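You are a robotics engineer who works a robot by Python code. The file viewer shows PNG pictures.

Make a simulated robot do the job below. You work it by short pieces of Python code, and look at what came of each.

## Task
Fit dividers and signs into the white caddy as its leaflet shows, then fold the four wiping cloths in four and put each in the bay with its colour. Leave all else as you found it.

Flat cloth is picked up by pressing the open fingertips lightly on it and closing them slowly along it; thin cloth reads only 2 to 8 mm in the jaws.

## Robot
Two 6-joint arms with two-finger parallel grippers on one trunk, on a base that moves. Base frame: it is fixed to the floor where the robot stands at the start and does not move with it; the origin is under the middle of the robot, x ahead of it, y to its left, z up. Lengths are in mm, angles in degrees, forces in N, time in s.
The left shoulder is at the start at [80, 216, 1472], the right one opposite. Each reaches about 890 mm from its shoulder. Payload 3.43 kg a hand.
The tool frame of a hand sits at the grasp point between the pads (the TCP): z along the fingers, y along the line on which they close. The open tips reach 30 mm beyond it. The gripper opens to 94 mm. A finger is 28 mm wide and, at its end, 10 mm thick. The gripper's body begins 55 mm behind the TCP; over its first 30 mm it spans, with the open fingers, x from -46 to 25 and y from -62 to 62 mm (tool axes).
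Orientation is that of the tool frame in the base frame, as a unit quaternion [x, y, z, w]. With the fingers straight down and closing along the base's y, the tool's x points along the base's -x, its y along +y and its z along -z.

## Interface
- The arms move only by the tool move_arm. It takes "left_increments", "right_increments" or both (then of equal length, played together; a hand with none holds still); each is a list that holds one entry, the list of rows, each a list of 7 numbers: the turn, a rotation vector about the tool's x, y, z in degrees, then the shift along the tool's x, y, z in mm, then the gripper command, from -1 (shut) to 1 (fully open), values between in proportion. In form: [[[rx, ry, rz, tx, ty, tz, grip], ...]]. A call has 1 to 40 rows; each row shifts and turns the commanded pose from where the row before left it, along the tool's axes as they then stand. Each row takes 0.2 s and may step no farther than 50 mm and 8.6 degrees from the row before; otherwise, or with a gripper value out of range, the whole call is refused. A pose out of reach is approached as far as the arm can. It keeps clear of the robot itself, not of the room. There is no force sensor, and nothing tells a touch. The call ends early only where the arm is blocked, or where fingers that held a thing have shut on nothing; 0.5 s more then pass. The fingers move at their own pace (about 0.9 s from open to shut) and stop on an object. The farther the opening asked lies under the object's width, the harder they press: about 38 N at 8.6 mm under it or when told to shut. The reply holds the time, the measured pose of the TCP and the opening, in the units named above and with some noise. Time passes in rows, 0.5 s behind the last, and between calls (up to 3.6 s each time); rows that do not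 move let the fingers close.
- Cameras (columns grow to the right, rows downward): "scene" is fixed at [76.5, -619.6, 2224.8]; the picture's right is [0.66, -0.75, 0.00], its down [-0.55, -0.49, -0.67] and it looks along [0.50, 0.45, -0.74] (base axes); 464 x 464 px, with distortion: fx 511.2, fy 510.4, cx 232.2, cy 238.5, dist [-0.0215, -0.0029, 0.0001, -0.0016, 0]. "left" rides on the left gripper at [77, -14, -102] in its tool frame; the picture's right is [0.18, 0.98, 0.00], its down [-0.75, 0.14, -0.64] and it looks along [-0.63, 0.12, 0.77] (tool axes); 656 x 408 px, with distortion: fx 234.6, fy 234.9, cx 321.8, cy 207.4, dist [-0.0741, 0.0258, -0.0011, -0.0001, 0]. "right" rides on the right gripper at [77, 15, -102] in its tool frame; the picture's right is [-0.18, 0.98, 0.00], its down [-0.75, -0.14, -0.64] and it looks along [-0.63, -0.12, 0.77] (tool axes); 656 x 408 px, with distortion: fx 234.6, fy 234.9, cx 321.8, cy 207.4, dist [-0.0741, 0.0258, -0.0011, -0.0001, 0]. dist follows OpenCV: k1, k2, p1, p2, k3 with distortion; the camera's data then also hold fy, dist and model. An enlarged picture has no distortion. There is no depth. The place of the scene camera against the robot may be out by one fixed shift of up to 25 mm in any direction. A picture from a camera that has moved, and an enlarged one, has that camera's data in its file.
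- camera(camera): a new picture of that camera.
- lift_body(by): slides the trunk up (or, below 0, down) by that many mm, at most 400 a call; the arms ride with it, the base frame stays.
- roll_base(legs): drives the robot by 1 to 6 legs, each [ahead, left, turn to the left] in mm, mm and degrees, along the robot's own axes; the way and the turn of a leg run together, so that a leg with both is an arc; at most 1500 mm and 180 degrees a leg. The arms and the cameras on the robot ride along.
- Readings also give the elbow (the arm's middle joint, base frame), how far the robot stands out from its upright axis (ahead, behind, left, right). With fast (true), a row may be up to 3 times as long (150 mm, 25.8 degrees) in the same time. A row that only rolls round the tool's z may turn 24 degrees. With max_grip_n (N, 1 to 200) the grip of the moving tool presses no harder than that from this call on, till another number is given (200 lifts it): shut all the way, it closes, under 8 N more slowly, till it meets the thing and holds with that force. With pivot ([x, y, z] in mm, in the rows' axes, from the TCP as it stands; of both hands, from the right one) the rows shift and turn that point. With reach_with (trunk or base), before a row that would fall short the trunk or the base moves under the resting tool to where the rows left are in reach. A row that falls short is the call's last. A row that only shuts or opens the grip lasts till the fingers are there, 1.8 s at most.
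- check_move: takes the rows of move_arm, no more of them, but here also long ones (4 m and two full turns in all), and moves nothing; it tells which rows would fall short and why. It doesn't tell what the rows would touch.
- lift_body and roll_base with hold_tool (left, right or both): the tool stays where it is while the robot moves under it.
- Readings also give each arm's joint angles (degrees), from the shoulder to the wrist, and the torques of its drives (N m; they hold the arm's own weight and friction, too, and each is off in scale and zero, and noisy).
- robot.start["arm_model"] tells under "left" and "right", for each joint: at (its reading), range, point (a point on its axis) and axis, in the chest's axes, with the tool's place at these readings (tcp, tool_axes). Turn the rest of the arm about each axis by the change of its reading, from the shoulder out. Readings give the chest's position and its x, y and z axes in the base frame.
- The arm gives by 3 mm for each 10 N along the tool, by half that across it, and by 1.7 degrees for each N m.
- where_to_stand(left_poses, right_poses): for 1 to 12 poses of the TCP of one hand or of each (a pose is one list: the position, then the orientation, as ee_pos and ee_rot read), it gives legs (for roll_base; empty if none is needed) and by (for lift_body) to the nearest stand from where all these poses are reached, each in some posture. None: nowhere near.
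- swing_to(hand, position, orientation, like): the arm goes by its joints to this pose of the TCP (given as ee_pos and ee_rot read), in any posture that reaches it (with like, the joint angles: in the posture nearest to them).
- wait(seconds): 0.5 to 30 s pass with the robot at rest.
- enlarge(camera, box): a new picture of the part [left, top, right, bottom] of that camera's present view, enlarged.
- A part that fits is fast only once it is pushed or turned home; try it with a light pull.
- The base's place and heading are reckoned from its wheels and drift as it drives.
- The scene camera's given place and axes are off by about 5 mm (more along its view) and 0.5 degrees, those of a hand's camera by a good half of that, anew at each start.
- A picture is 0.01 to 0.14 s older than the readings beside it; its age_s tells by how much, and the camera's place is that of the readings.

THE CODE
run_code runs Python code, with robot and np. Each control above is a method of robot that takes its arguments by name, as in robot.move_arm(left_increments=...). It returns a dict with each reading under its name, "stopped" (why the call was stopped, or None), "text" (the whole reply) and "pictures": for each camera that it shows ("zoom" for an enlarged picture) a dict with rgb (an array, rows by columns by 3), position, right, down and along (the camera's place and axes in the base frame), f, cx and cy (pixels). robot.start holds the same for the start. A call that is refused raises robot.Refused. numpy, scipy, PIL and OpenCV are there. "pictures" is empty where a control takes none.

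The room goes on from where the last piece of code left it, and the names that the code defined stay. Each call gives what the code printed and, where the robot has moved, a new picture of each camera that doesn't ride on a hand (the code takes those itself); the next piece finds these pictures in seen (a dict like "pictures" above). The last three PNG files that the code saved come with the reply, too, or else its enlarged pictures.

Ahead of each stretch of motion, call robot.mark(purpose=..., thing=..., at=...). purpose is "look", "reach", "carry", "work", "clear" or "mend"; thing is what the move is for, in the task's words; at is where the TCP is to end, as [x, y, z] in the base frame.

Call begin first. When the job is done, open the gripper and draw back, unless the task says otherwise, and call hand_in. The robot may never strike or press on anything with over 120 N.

Request:
begin()

```text
The code runs in /workdir/runs/start0.
clock: 0.0
left_ee_pos: [430.5, 165.3, 999.9]
left_ee_rot: [0.0, 1.0, 0.001, 0.001]
left_width: 94.0
left_joint angles: [-8.2, 1.8, 0.0, 112.1, -0.1, -113.8, 8.1]
left_joint torques: [-0.03, 12.38, -0.1, 8.08, 0.01, -0.06, -0.02]
left_elbow: [128.0, 209.0, 1110.0]
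right_ee_pos: [391.9, -241.9, 999.8]
right_ee_rot: [0.0, 1.0, 0.001, 0.0]
right_width: 94.0
right_joint angles: [4.9, -4.5, 0.0, 119.0, 0.1, -114.4, -4.8]
right_joint torques: [-0.28, 8.01, -0.17, 7.48, 0.09, 0.02, -0.01]
right_elbow: [88.0, -216.0, 1107.0]
trunk travel left (down, up): [-803.0, 37.0]
robot x, y, heading: [-0.9, 0.8, -0.1]
stands out: [480.0, 330.0, 300.0, 300.0]
chest position: [0.2, -0.0, 1471.4]
chest axes: [[1.0, 0.0, -0.0002], [0.0, 1.0, 0.0], [0.0002, 0.0, 1.0]]
at 0 s; pictures: scene
```

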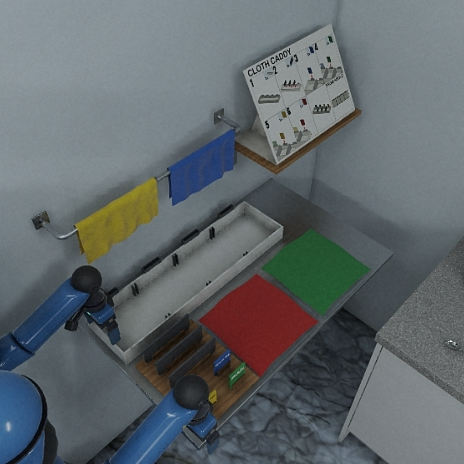

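```python
import numpy as np, cv2
from PIL import Image
print(robot.start.keys())
print(robot.start['arm_model'])
def save(p,name): Image.fromarray(p['rgb']).save(name)
r=robot.enlarge(camera='scene',box=[240,20,365,165]); save(r['pictures']['zoom'],'leaf.png'); print({k:v for k,v in r['pictures']['zoom'].items() if k!='rgb'}, r['pictures']['zoom']['rgb'].shape)
r=robot.enlarge(camera='scene',box=[120,300,260,440]); save(r['pictures']['zoom'],'parts.png')
r=robot.enlarge(camera='scene',box=[85,180,295,390]); save(r['pictures']['zoom'],'caddy.png')
```

```text
dict_keys(['stopped', 'text', 'clock', 'left_ee_pos', 'left_ee_rot', 'left_width', 'left_joint angles', 'left_joint torques', 'left_elbow', 'right_ee_pos', 'right_ee_rot', 'right_width', 'right_joint angles', 'right_joint torques', 'right_elbow', 'trunk travel left (down, up)', 'robot x, y, heading', 'stands out', 'chest position', 'chest axes', 'pictures', 'arm_model'])
{'left': {'at': [-8.24, 1.75, 0.0, 112.13, -0.13, -113.76, 8.14], 'range': [[-107.0, 107.0], [-66.0, 124.0], [0.0, 0.0], [2.0, 147.0], [-164.0, 164.0], [-115.0, 115.0], [-172.0, 172.0]], 'point': [[79.7, 215.7, 102.1], [79.8, 215.7, 0.2], [83.1, 215.2, -108.5], [127.4, 208.8, -360.9], [234.2, 193.3, -353.6], [429.6, 165.0, -266.1], [429.8, 165.1, -336.1]], 'axis': [[-0.0002, 0.0, 1.0], [-0.1433, -0.9897, 0.0], [0.0, 0.0, 0.0], [-0.1433, -0.9897, 0.0], [-0.9048, 0.131, -0.4051], [-0.1424, -0.9898, -0.002], [-0.0027, -0.0017, 1.0]], 'slides': [False, False, False, False, False, False, False], 'tcp': [430.1, 165.3, -471.1], 'tool_axes': [[-1.0, 0.0008, -0.0027], [0.0008, 1.0, 0.0017], [0.0027, 0.0017, -1.0]]}, 'right': {'at': [4.86, -4.52, 0.0, 118.95, 0.08, -114.41, -4.8], 'range': [[-107.0, 107.0], [-66.0, 124.0], [0.0, 0.0], [2.0, 147.0], [-164.0,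 164.0], [-115.0, 115.0], [-172.0, 172.0]], 'point': [[79.7, -215.6, 102.1], [79.8, -215.6, 0.2], [71.2, -214.9, -108.2], [88.1, -216.3, -364.0], [195.6, -225.5, -355.6], [391.5, -242.1, -266.3], [391.5, -242.0, -336.3]], 'axis': [[0.0002, 0.0, -1.0], [-0.0847, -0.9964, 0.0], [0.0, 0.0, 0.0], [-0.0847, -0.9964, 0.0], [0.9071, -0.0771, 0.4138], [-0.0841, -0.9965, -0.0013], [0.0008, 0.0012, -1.0]], 'slides': [False, False, False, False, False, False, False], 'tcp': [391.6, -241.9, -471.3], 'tool_axes': [[-1.0, 0.0005, -0.0008], [0.0005, 1.0, 0.0012], [0.0008, 0.0012, -1.0]]}}
{'position': array([  76.5, -619.6, 2224.8]), 'right': array([ 0.6629, -0.7487,  0.    ]), 'down': array([-0.5537, -0.4903, -0.6731]), 'along': array([ 0.5039,  0.4462, -0.7396]), 'f': 1617.2, 'cx': 7.7, 'cy': 696.9, 'age_s': 0.073} (464, 464, 3)
at 0 s; pictures: leaf.png, parts.png, caddy.png
```

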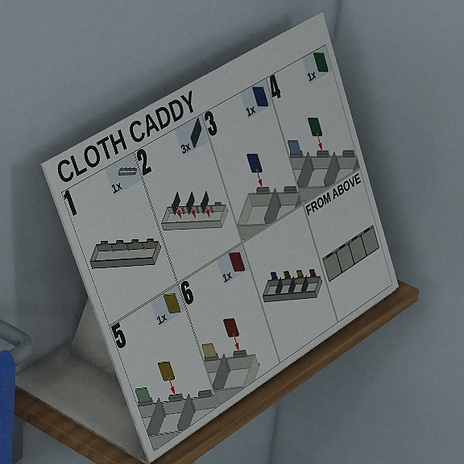

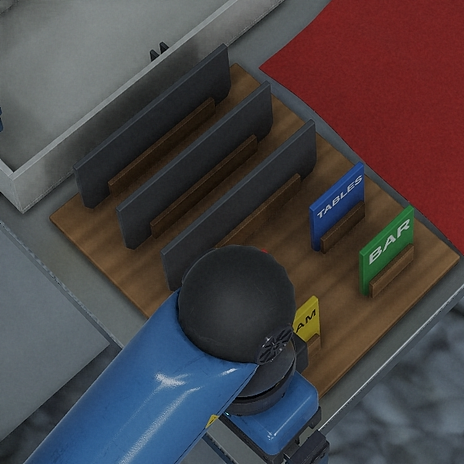

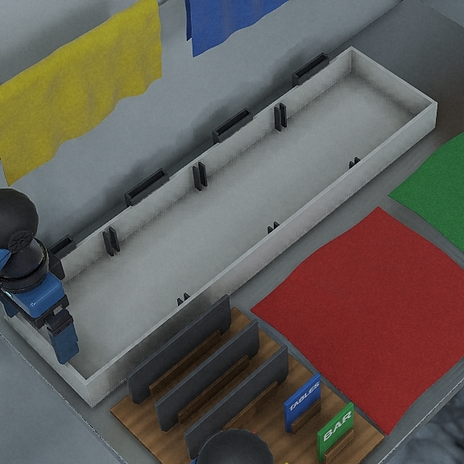

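```python
def zoom(cam,box,name,scale=2):
    r=robot.enlarge(camera=cam,box=box); p=r['pictures']['zoom']
    im=Image.fromarray(p['rgb']); im=im.resize((int(im.width*scale),int(im.height*scale)),Image.LANCZOS); im.save(name); return p
p1=zoom('scene',[290,45,360,115],'l1.png')
p2=zoom('scene',[255,85,325,155],'l2.png')
p3=zoom('scene',[295,75,360,140],'l3.png')
```

```text
at 0 s; pictures: l1.png, l2.png, l3.png
```

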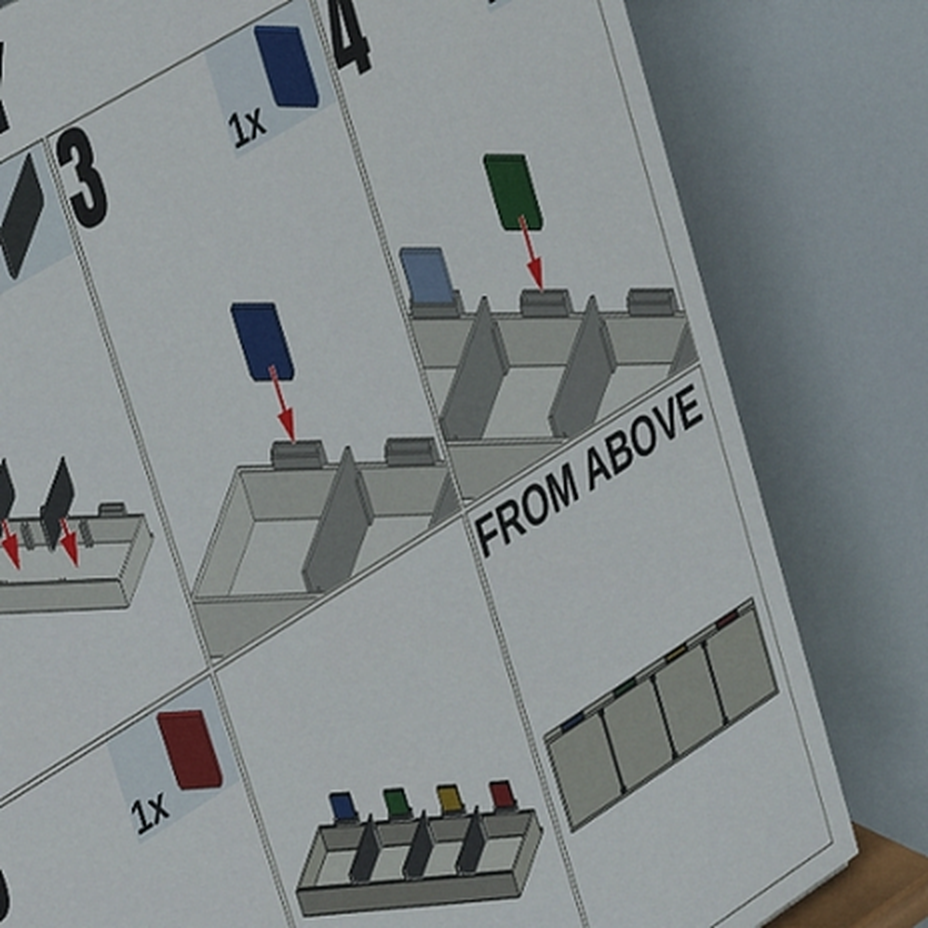

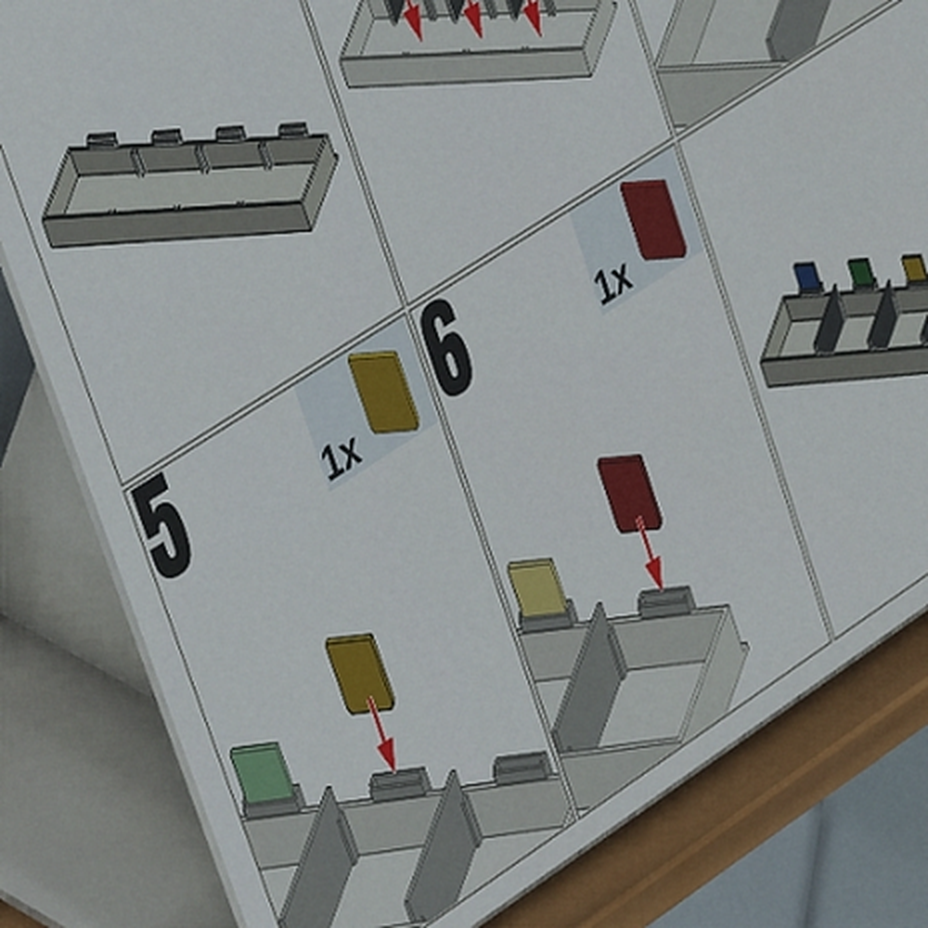

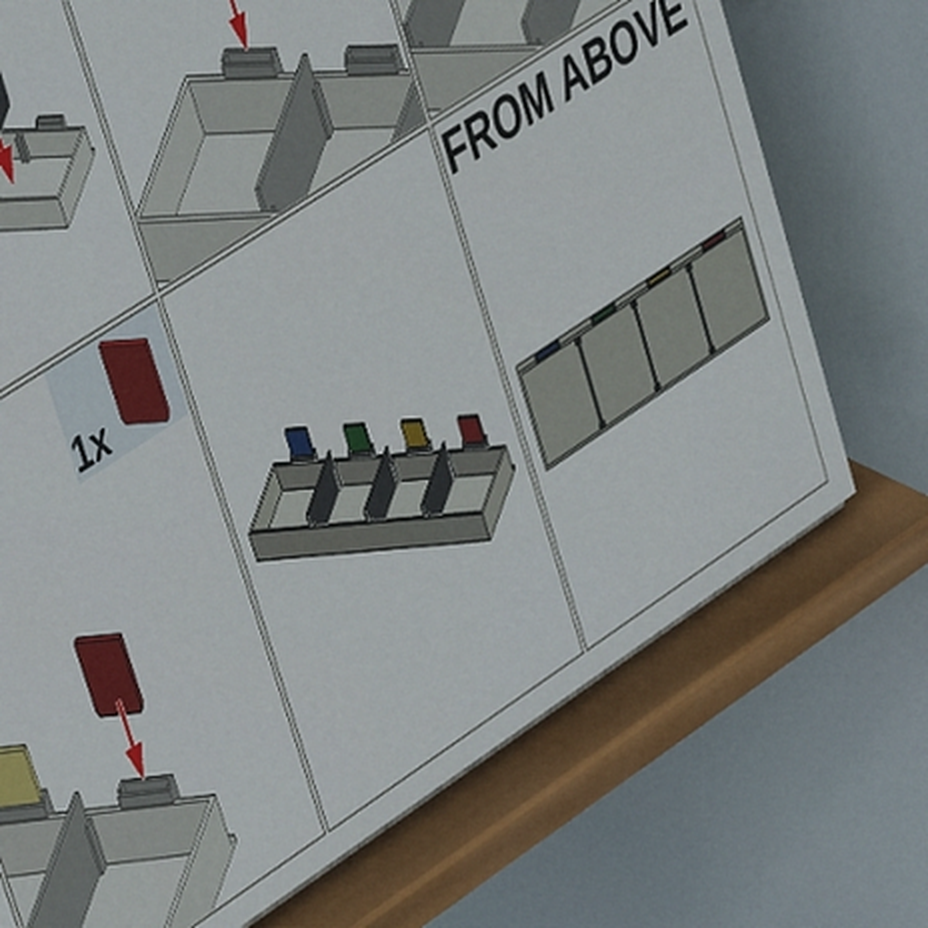

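```python
def cam(c,name=None,scale=1.5):
    r=robot.camera(camera=c); p=r['pictures'][c]
    if name:
        im=Image.fromarray(p['rgb']); im=im.resize((int(im.width*scale),int(im.height*scale)),Image.LANCZOS); im.save(name)
    return p
L0=cam('left','L0.png'); R0=cam('right','R0.png'); S0=cam('scene','S0.png',2)
for p in (L0,R0,S0): print({k:v for k,v in p.items() if k!='rgb'})
```

```text
{'position': array([ 353.3,  149.7, 1101.3]), 'right': array([-1.814e-01,  9.835e-01,  2.000e-04]), 'down': array([0.7531, 0.1388, 0.6431]), 'along': array([ 0.6324,  0.1168, -0.7658]), 'f': 234.6, 'cx': 321.8, 'cy': 207.4, 'fy': 234.9, 'dist': array([-0.0741,  0.0258, -0.0011, -0.0001,  0.    ]), 'model': 'radial', 'age_s': 0.036}
{'position': array([ 313.9, -227.7, 1100.9]), 'right': array([ 1.866e-01,  9.824e-01, -1.000e-04]), 'down': array([ 0.7536, -0.1432,  0.6416]), 'along': array([ 0.6302, -0.1198, -0.7671]), 'f': 234.6, 'cx': 321.8, 'cy': 207.4, 'fy': 234.9, 'dist': array([-0.0741,  0.0258, -0.0011, -0.0001,  0.    ]), 'model': 'radial', 'age_s': 0.048}
{'position': array([  76.5, -619.6, 2224.8]), 'right': array([ 0.6629, -0.7487,  0.    ]), 'down': array([-0.5537, -0.4903, -0.6731]), 'along': array([ 0.5039,  0.4462, -0.7396]), 'f': 511.2, 'cx': 232.2, 'cy': 238.5, 'fy': 510.4, 'dist': array([-0.0215, -0.0029,  0.0001, -0.0016,  0.    ]), 'model': 'radial', 'age_s': 0.073}
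at 0 s; pictures: L0.png, R0.png, S0.png
```

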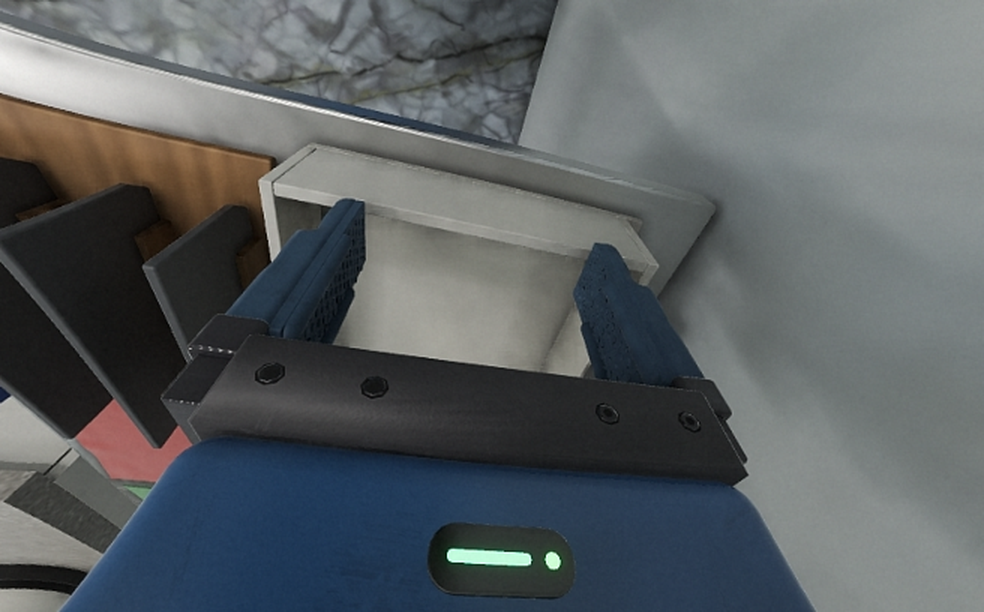

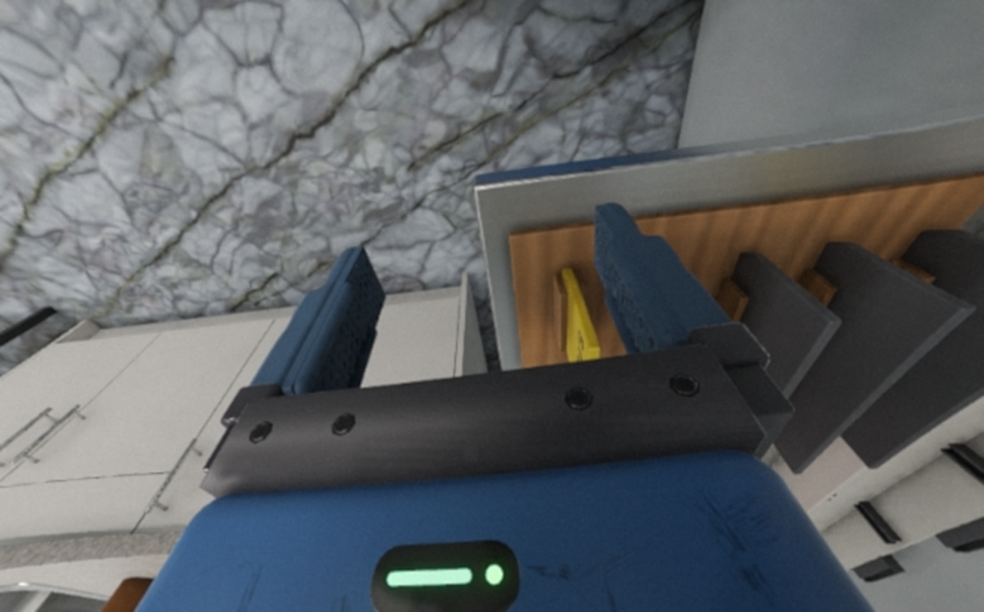

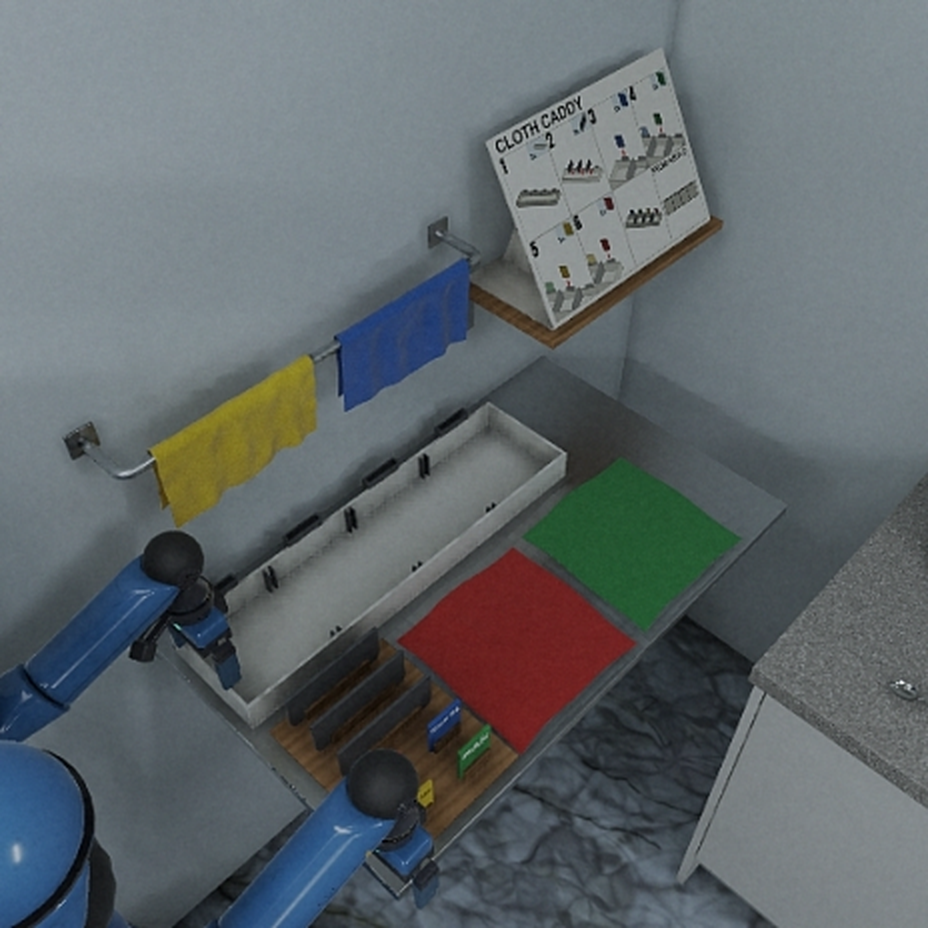

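```python
from scipy.spatial.transform import Rotation as Rot
from scipy.optimize import least_squares
np.set_printoptions(precision=1,suppress=True,linewidth=150)
def Rc(p):
    R=np.array([p['right'],p['down'],p['along']],float)
    U,S,V=np.linalg.svd(R); return U@V
def K(p): return np.array([[p['f'],0,p['cx']],[0,p.get('fy',p['f']),p['cy']],[0,0,1.]])
def D(p): return np.array(p.get('dist',np.zeros(5)),float)
def ray(p,uv):
    x=cv2.undistortPointsIter(np.array([[uv]],float),K(p),D(p),None,None,(3,50,1e-9))[0,0]
    d=Rc(p).T@np.array([x[0],x[1],1]); return np.array(p['position'],float),d/np.linalg.norm(d)
def proj(p,P):
    P=np.atleast_2d(np.array(P,float)); Q=(P-np.array(p['position']))@Rc(p).T
    return cv2.projectPoints(Q,np.zeros(3),np.zeros(3),K(p),D(p))[0][:,0]
def onp(p,uv,val,ax=2):
    o,d=ray(p,uv); return o+d*(val-o[ax])/d[ax]
def tri(*obs):
    A=np.zeros((3,3));b=np.zeros(3);rs=[]
    for p,uv in obs:
        o,d=ray(p,uv);M=np.eye(3)-np.outer(d,d);A+=M;b+=M@o;rs.append((o,M))
    X=np.linalg.solve(A,b);return X,[round(float(np.linalg.norm(M@(X-o))),1) for o,M in rs]
print(tri((R0,(476/1.5,183/1.5)),(S0,(403/2,897/2))))
print(tri((L0,(260/1.5,180/1.5)),(S0,(250/2,708/2))))
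print(tri((L0,(275/1.5,157/1.5)),(S0,(270/2,733/2))))
def Z(cam,box,name,scale=2):
    p=dict(robot.enlarge(camera=cam,box=box)['pictures']['zoom'])
    im=Image.fromarray(p['rgb']); im=im.resize((int(im.width*scale),int(im.height*scale)),Image.LANCZOS); im.save(name)
    p['f']*=scale; p['cx']=(p['cx']+.5)*scale-.5; p['cy']=(p['cy']+.5)*scale-.5; p['rgb']=np.array(im); p.pop('fy',None)
    return p
ZL=Z('left',[0,40,260,320],'ZL.png'); ZR=Z('right',[400,110,656,400],'ZR.png'); ZS=Z('scene',[115,305,225,415],'ZS.png')
print(ZL['rgb'].shape,ZR['rgb'].shape)
```

```text
(array([ 382.5, -244.7,  903.8]), [0.3, 0.3])
(array([413.7,  73.6, 968.5]), [0.1, 0.1])
(array([422.9,  52.7, 913.5]), [1.9, 1.9])
(824, 1312, 3) (824, 1312, 3)
at 0 s; pictures: ZL.png, ZR.png, ZS.png
```

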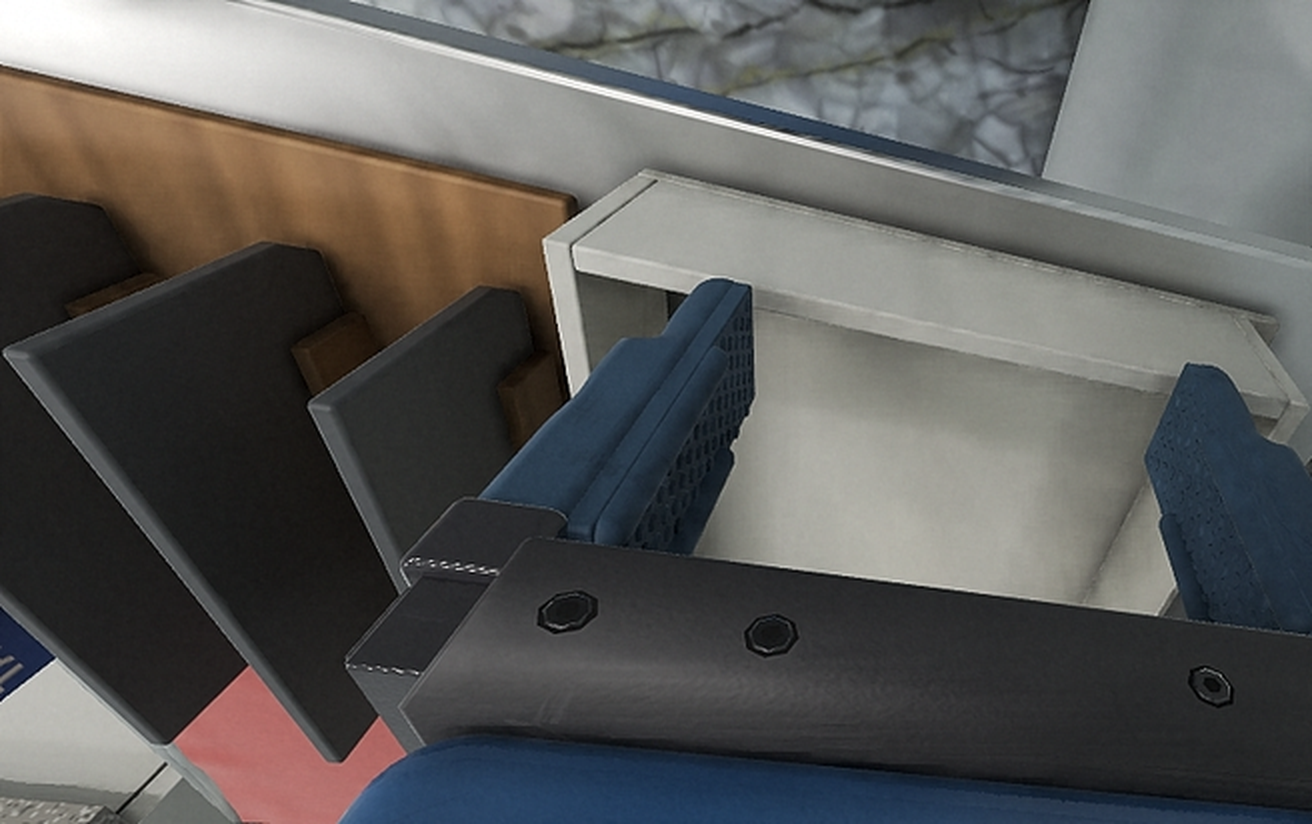

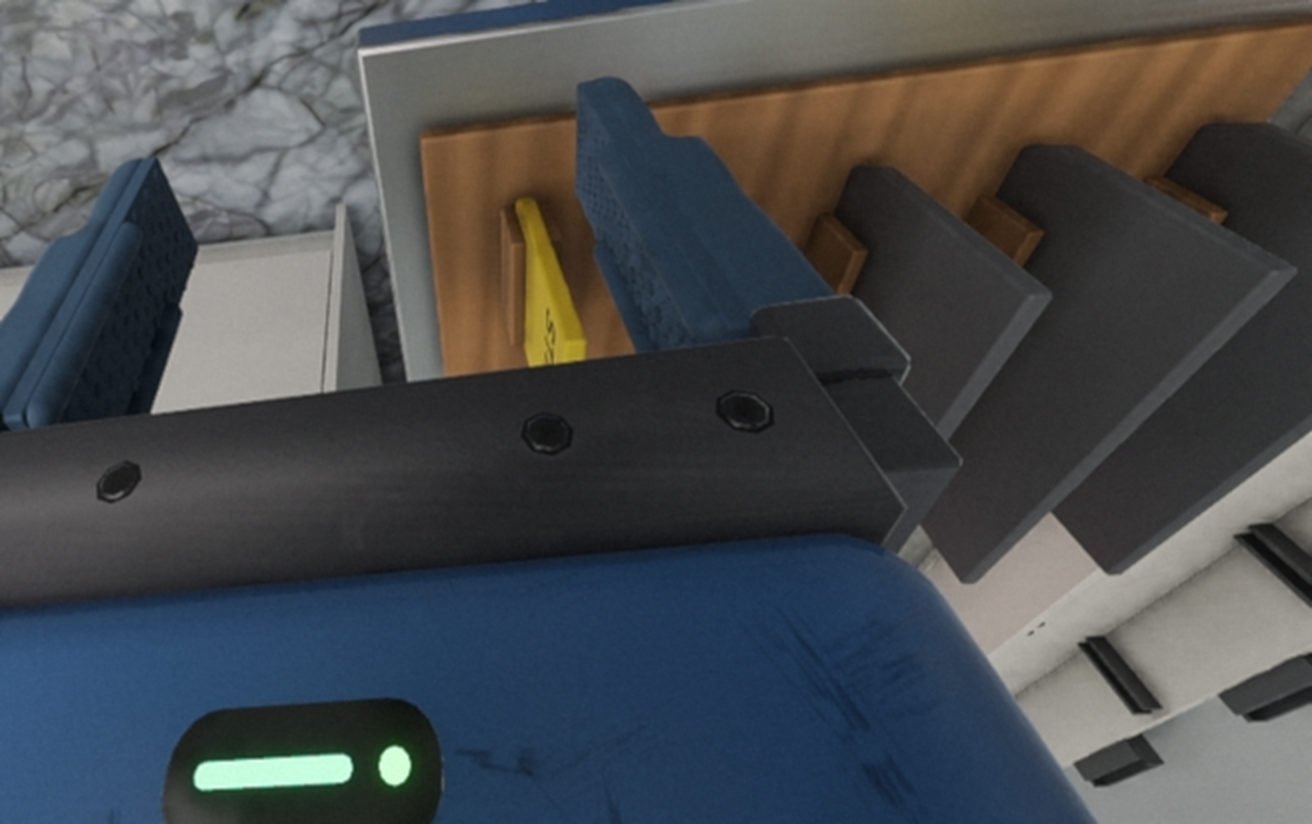

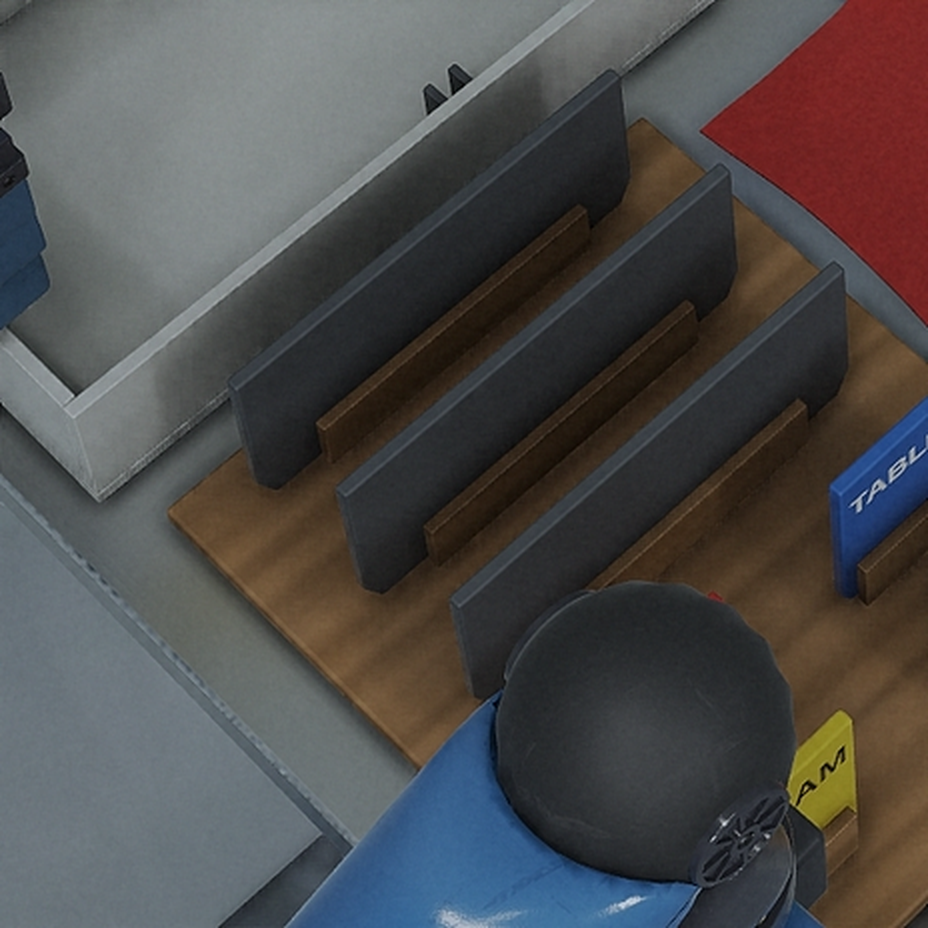

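```python
print('mid near top',tri((ZL,(15,352)),(ZR,(1285,268))), tri((ZL,(15,352)),(ZR,(1285,268)),(ZS,(341,490))))
print('mid far top',tri((ZL,(160,742)),(ZR,(970,580))), tri((ZL,(160,742)),(ZR,(970,580)),(ZS,(724,166))))
print('1 far top',tri((ZL,(335,760)),(ZR,(1113,572))), tri((ZL,(335,760)),(ZR,(1113,572)),(ZS,(614,71))))
print('1 near top',tri((ZL,(318,403)),(ZS,(231,386))))
print('3 near top',tri((ZR,(1041,294)),(ZS,(455,602))))
print('caddy top corner',tri((ZL,(543,240)),(ZS,(73,415))))
print('caddy bot corner',tri((ZL,(645,170)),(ZS,(100,502))))
print('board corner',tri((ZL,(570,197)),(ZS,(168,512))))
zt=905
for n,uv in dict(tn=(403,897),tf=(786,511),tfw=(543,356),r1=(398,640),r2=(514,548),r3=(637,643),r4=(523,753),g1=(524,537),g2=(622,458),g3=(740,540),g4=(642,630)).items():
    print(n,onp(S0,np.array(uv)/2,zt))
for n,uv in dict(c1=(250,708),c2=(567,453),c3=(488,402)).items(): print(n,onp(S0,np.array(uv)/2,968))
A=Z('scene',[25,95,255,275],'A.png'); B=Z('scene',[90,190,200,330],'B.png'); C=Z('scene',[180,190,295,300],'C.png')
```

```text
mid near top (array([450.5, -28.6, 982.2]), [0.0, 0.0]) (array([448.1, -22.9, 984.1]), [1.6, 6.1, 6.3])
mid far top (array([580.7, -59.6, 997.3]), [0.5, 0.5]) (array([ 591.1,  -50.4, 1000.8]), [14.1, 8.4, 19.9])
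1 far top (array([583.3, -12.4, 997.2]), [0.4, 0.4]) (array([ 593.3,   -0.7, 1001.6]), [15.8, 9.4, 22.3])
1 near top (array([445.5,  34.3, 990.3]), [0.4, 0.4])
3 near top (array([447. , -76. , 981.1]), [6.0, 6.0])
caddy top corner (array([410.7,  75. , 971.9]), [1.6, 1.6])
caddy bot corner (array([411. ,  73.5, 916.8]), [2.6, 2.6])
board corner (array([422.5,  53.2, 917.2]), [1.6, 1.6])
tn [ 382.  -245.2  905. ]
tf [1279.7 -284.6  905. ]
tfw [1318.   274.1  905. ]
r1 [656.8  29.3 905. ]
r2 [911.6  11.  905. ]
r3 [ 893.8 -247.1  905. ]
r4 [ 637.8 -232.6  905. ]
g1 [940.4  13.4 905. ]
g2 [1195.7   -2.8  905. ]
g3 [1172.8 -259.   905. ]
g4 [ 918.3 -239.3  905. ]
c1 [413.7  73.8 968. ]
c2 [1089.8   44.7  968. ]
c3 [1096.2  227.1  968. ]
at 0 s; pictures: A.png, B.png, C.png
```

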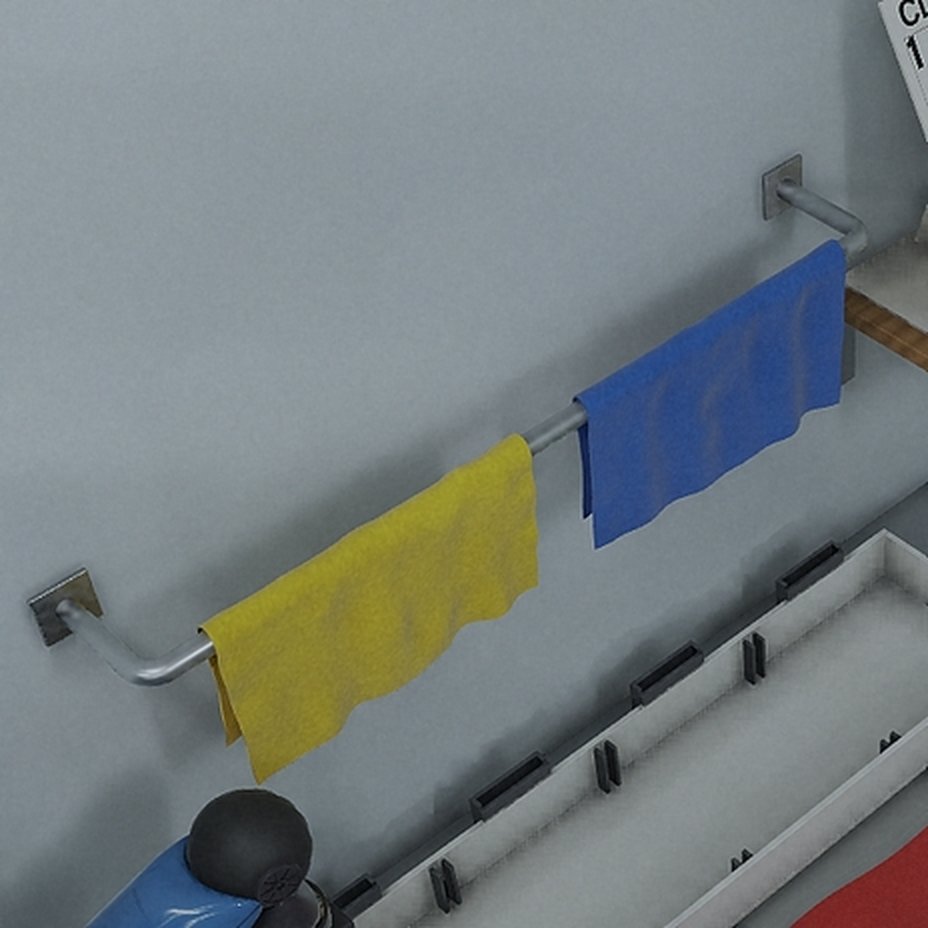

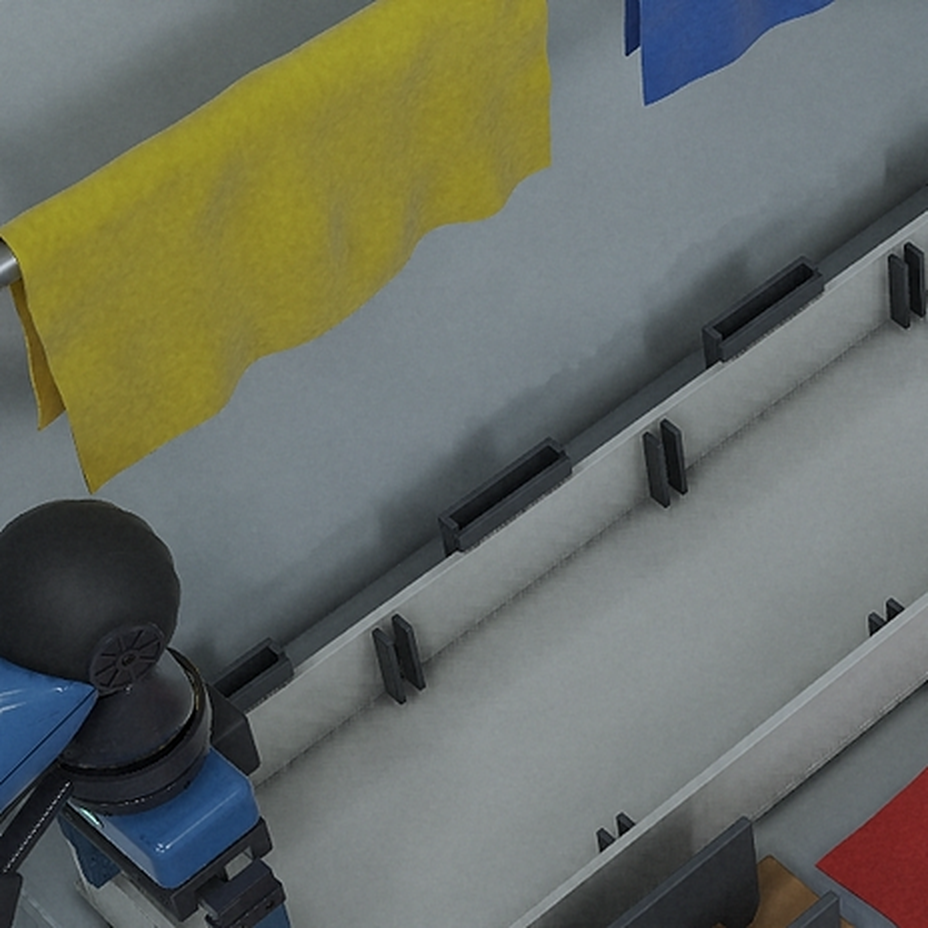

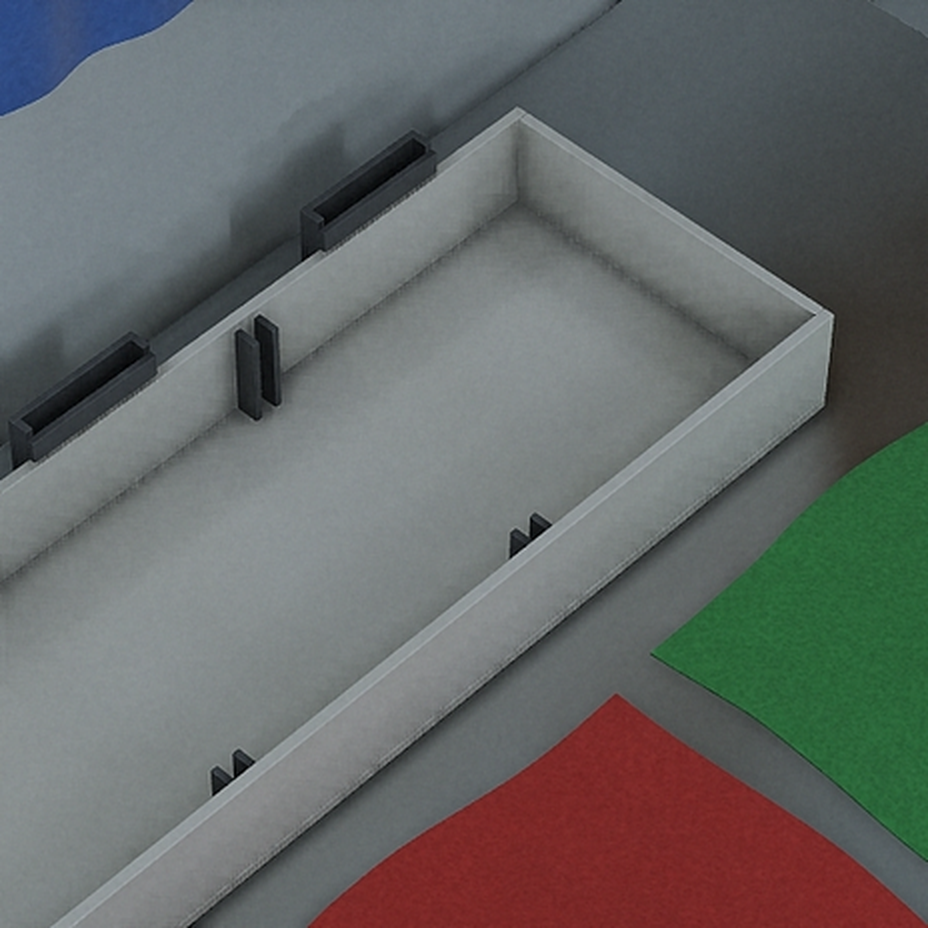

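```python
for z in (980,990,1000):
    print(z,[onp(ZS,uv,z) for uv in [(231,386),(614,71),(341,490),(724,166),(455,602),(836,264)]])
    print('  L',[onp(ZL,uv,z) for uv in [(318,403),(335,760),(15,352),(160,742)]])
    print('  R',[onp(ZR,uv,z) for uv in [(1113,572),(1285,268),(970,580),(1041,294)]])
print({k:v for k,v in ZL.items() if k!='rgb'});print({k:v for k,v in ZR.items() if k!='rgb'})
print(proj(L0,[onp(ZL,(335,760),990),onp(ZL,(160,742),990),onp(ZL,(15,352),990)])*1.5)
print(proj(R0,[onp(ZR,(1113,572),990),onp(ZR,(970,580),990),onp(ZR,(1285,268),990)])*1.5)
```

```text
980 [array([448.1,  39.5, 980. ]), array([618.4,  32.6, 980. ]), array([446.3, -15.2, 980. ]), array([615.8, -22.7, 980. ]), array([443.5, -70.9, 980. ]), array([612.9, -77.4, 980. ])]
  L [array([454.6,  23.5, 980. ]), array([622.6, -39.9, 980. ]), array([452.3, -32. , 980. ]), array([619.9, -95.4, 980. ])]
  R [array([626.6,  22.4, 980. ]), array([453.2, -24.8, 980. ]), array([623.5, -32.5, 980. ]), array([451.4, -80. , 980. ])]
990 [array([445.1,  34.2, 990. ]), array([614. ,  27.3, 990. ]), array([443.4, -20.1, 990. ]), array([611.5, -27.5, 990. ]), array([440.6, -75.3, 990. ]), array([608.6, -81.7, 990. ])]
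  L [array([446.2,  33.9, 990. ]), array([600.4, -24.3, 990. ]), array([444.2, -17. , 990. ]), array([597.9, -75.2, 990. ])]
  R [array([600.7,   1.7, 990. ]), array([441.6, -41.6, 990. ]), array([597.9, -48.6, 990. ]), array([440.1, -92.2, 990. ])]
1000 [array([ 442.1,   28.9, 1000. ]), array([ 609.6,   22.1, 1000. ]), array([ 440.4,  -24.9, 1000. ]), array([ 607.1,  -32.3, 1000. ]), array([ 437.6,  -79.7, 1000. ]), array([ 604.3,  -86.1, 1000. ])]
  L [array([ 437.9,   44.3, 1000. ]), array([ 578.2,   -8.7, 1000. ]), array([ 436.,   -2., 1000.]), array([ 575.9,  -55. , 1000. ])]
  R [array([ 574.8,  -19. , 1000. ]), array([ 430.1,  -58.4, 1000. ]), array([ 572.3,  -64.8, 1000. ]), array([ 428.7, -104.4, 1000. ])]
{'position': array([ 353.3,  149.7, 1101.3]), 'right': array([-0.2,  1. ,  0. ]), 'down': array([0.8, 0.1, 0.6]), 'along': array([ 0.6,  0.1, -0.8]), 'f': 656.2, 'cx': 975.7, 'cy': 491.9, 'age_s': 0.036}
{'position': array([ 313.9, -227.7, 1100.9]), 'right': array([ 0.2,  1. , -0. ]), 'down': array([ 0.8, -0.1,  0.6]), 'along': array([ 0.6, -0.1, -0.8]), 'f': 631.8, 'cx': 373.7, 'cy': 274.7, 'age_s': 0.048}
[[156.7 447.2]
 [ 68.  437.7]
 [-13.1 238. ]]
[[872.2 467.4]
 [797.5 472.1]
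 [968.5 306.7]]
at 0 s; pictures: none, as the robot has not moved
```

```python
obs=[ [('L',ZL,(15,352)),('R',ZR,(1285,268)),('S',ZS,(341,490))],
 [('L',ZL,(335,760)),('R',ZR,(970,580)),('S',ZS,(724,166))],
 [('R',ZR,(1113,572)),('S',ZS,(614,71))],
 [('L',ZL,(160,742)),('S',ZS,(836,264))],
 [('L',ZL,(318,403)),('S',ZS,(231,386))],
 [('R',ZR,(1041,294)),('S',ZS,(455,602))],
 [('L',ZL,(543,240)),('S',ZS,(73,415))],
 [('L',ZL,(645,170)),('S',ZS,(100,502))],
 [('L',ZL,(570,197)),('S',ZS,(168,512))],
 [('R',ZR,(360,52)),('S',S0,(403/2,897/2))]]
def adj(p,dx,dr):
    q=dict(p); q['position']=np.array(p['position'])+dx; R=Rot.from_rotvec(np.radians(dr)).as_matrix()
    for k in('right','down','along'): q[k]=R@np.array(p[k])
    return q
def res(v,show=False):
    out=[]
    for o in obs:
        oo=[(adj(p,v[:3],v[3:6]) if c=='S' else p,uv) for c,p,uv in o]
        X,e=tri(*oo)
        if show: print(X,e)
        for p,uv in oo:
            a,d=ray(p,uv); out+=list(np.cross(d,X-a))
    return np.r_[out,v[:3]/15,v[3:]/0.4]
s=least_squares(res,np.zeros(6)); print(s.x.round(2)); res(s.x,True); SC=s.x.copy()
def fixS(p): return adj(p,SC[:3],SC[3:])
S1=fixS(S0)
print('counter foot',onp(S1,(680/2,882/2),0), onp(R0,(470/1.5,272/1.5),0))
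for z in (850,900,950): print('counter top',onp(S1,(752/2,672/2),z),onp(S1,(927/2,805/2),z),onp(S1,(927/2,472/2),z))
print('cab',onp(R0,(385/1.5,296/1.5),100),onp(R0,(100/1.5,328/1.5),100),onp(R0,(460/1.5,287/1.5),100))
print('wall floor',onp(R0,(680/1.5,147/1.5),0),onp(R0,(700/1.5,5/1.5),0),onp(L0,(520/1.5,140/1.5),0),onp(L0,(555/1.5,5/1.5),0))
print('far wall floor',onp(S1,(690/2,618/2),0),onp(S1,(755/2,662/2),0))
A=Z('right',[0,100,340,408],'A.png'); B=Z('scene',[300,250,464,464],'B.png'); C=Z('right',[0,0,656,260],'C.png')
```

```text
[  7.6  -2.2 -13.   -0.1  -0.   -0.1]
[450.6 -28.7 982.2] [0.1, 0.1, 0.1]
[617.7 -36.3 982.3] [0.1, 0.2, 0.2]
[620.6  17.9 982.3] [0.2, 0.2]
[614.8 -90.5 982.5] [0.2, 0.2]
[452.8  25.5 981.9] [0.1, 0.1]
[447.5 -84.1 983.4] [0.0, 0.0]
[418.   67.9 959.6] [0.0, 0.0]
[418.2  67.5 902.3] [0.4, 0.4]
[429.6  46.3 904.3] [0.4, 0.4]
[ 393.4 -247.8  881.1] [0.2, 0.2]
counter foot [1015.4 -427.1    0. ] [1022.8 -410.7    0. ]
counter top [1002.2 -405.9  850. ] [ 976.9 -704.3  850. ] [1580.9 -428.7  850. ]
counter top [ 968.5 -413.8  900. ] [ 944.1 -701.3  900. ] [1526.  -435.8  900. ]
counter top [ 934.8 -421.7  950. ] [ 911.3 -698.2  950. ] [1471.  -442.9  950. ]
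cab [1001.3 -716.3  100. ] [  935.1 -1940.2   100. ] [1013.2 -441.7  100. ]
wall floor [698.8 303.1   0. ] [365.4 301.1   0. ] [598.7 306.6   0. ] [280.3 314.8   0. ]
far wall floor [1610.   -64.8    0. ] [1605.7 -261.7    0. ]
at 0 s; pictures: A.png, B.png, C.png
```

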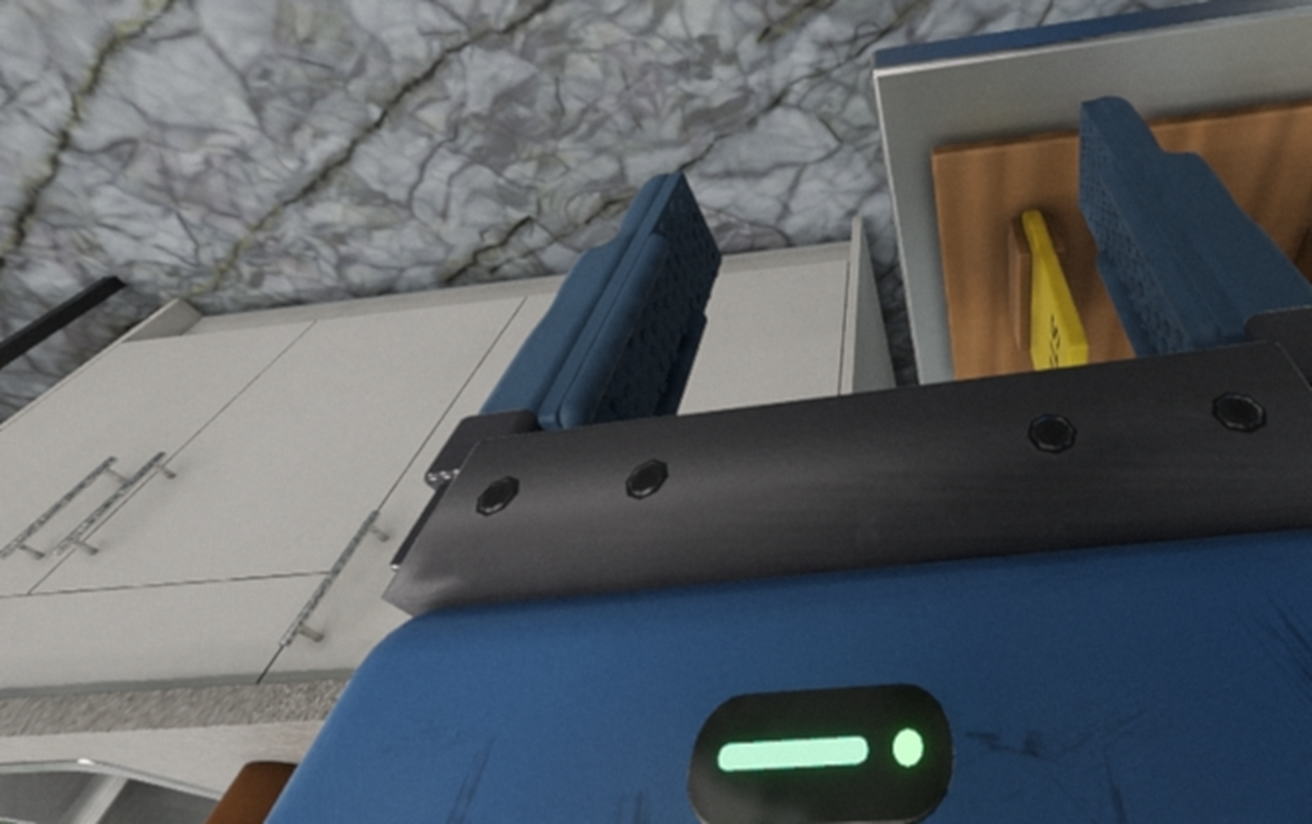

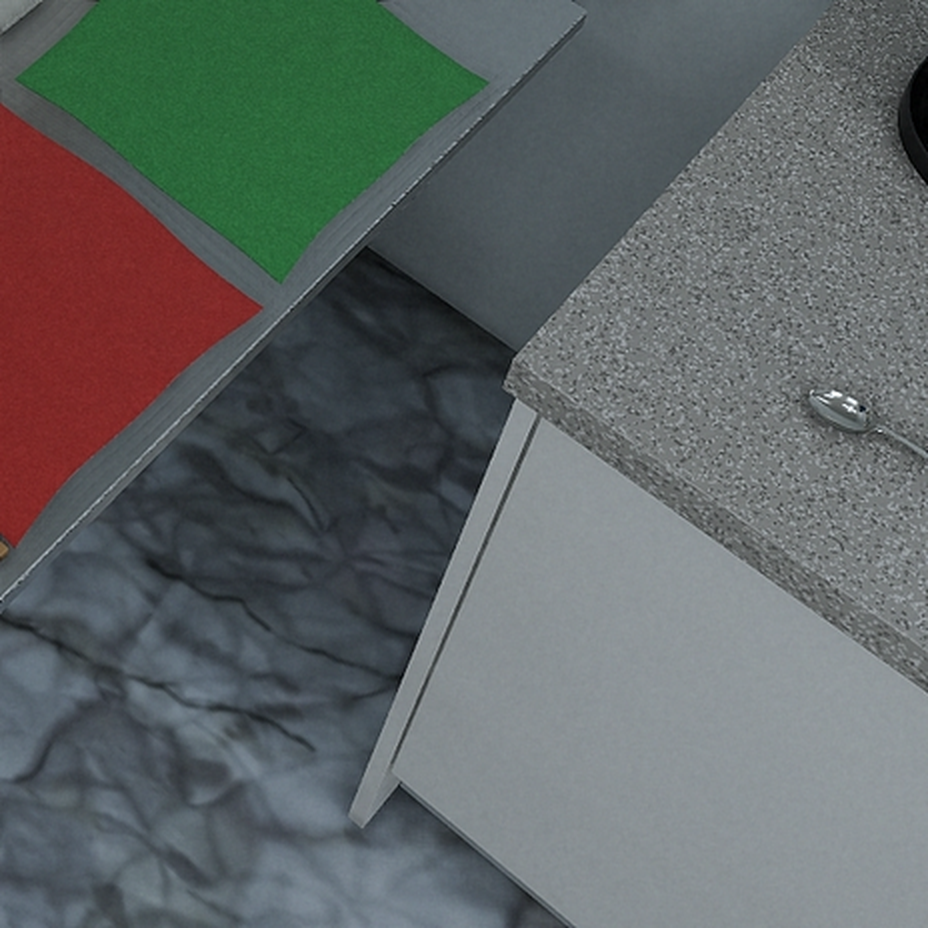

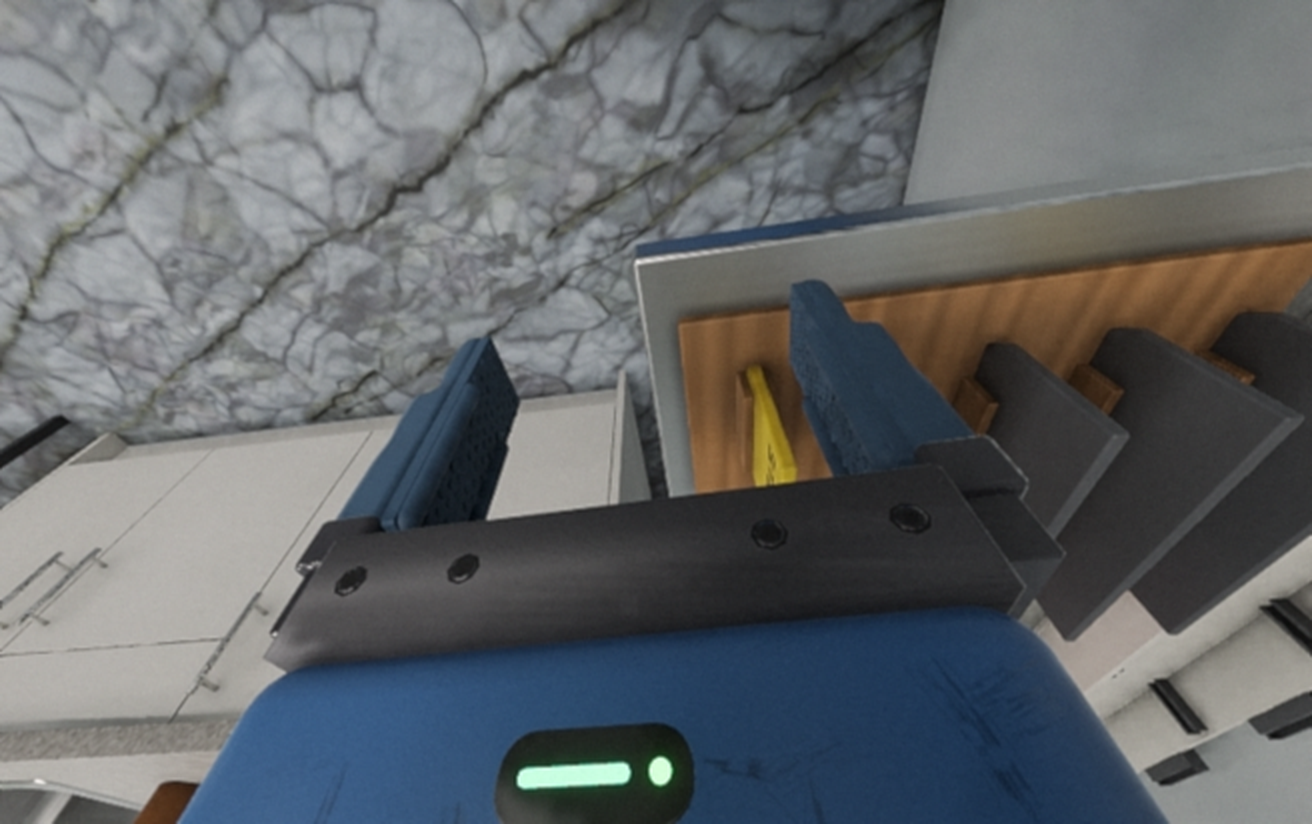

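```python
def ZS_(box,name,scale=2): return fixS(Z('scene',box,name,scale))
Z1=ZS_([105,240,185,320],'A.png'); Z2=ZS_([175,190,255,270],'B.png'); Z3=ZS_([185,340,265,420],'C.png')
```

```text
at 0 s; pictures: A.png, B.png, C.png
```

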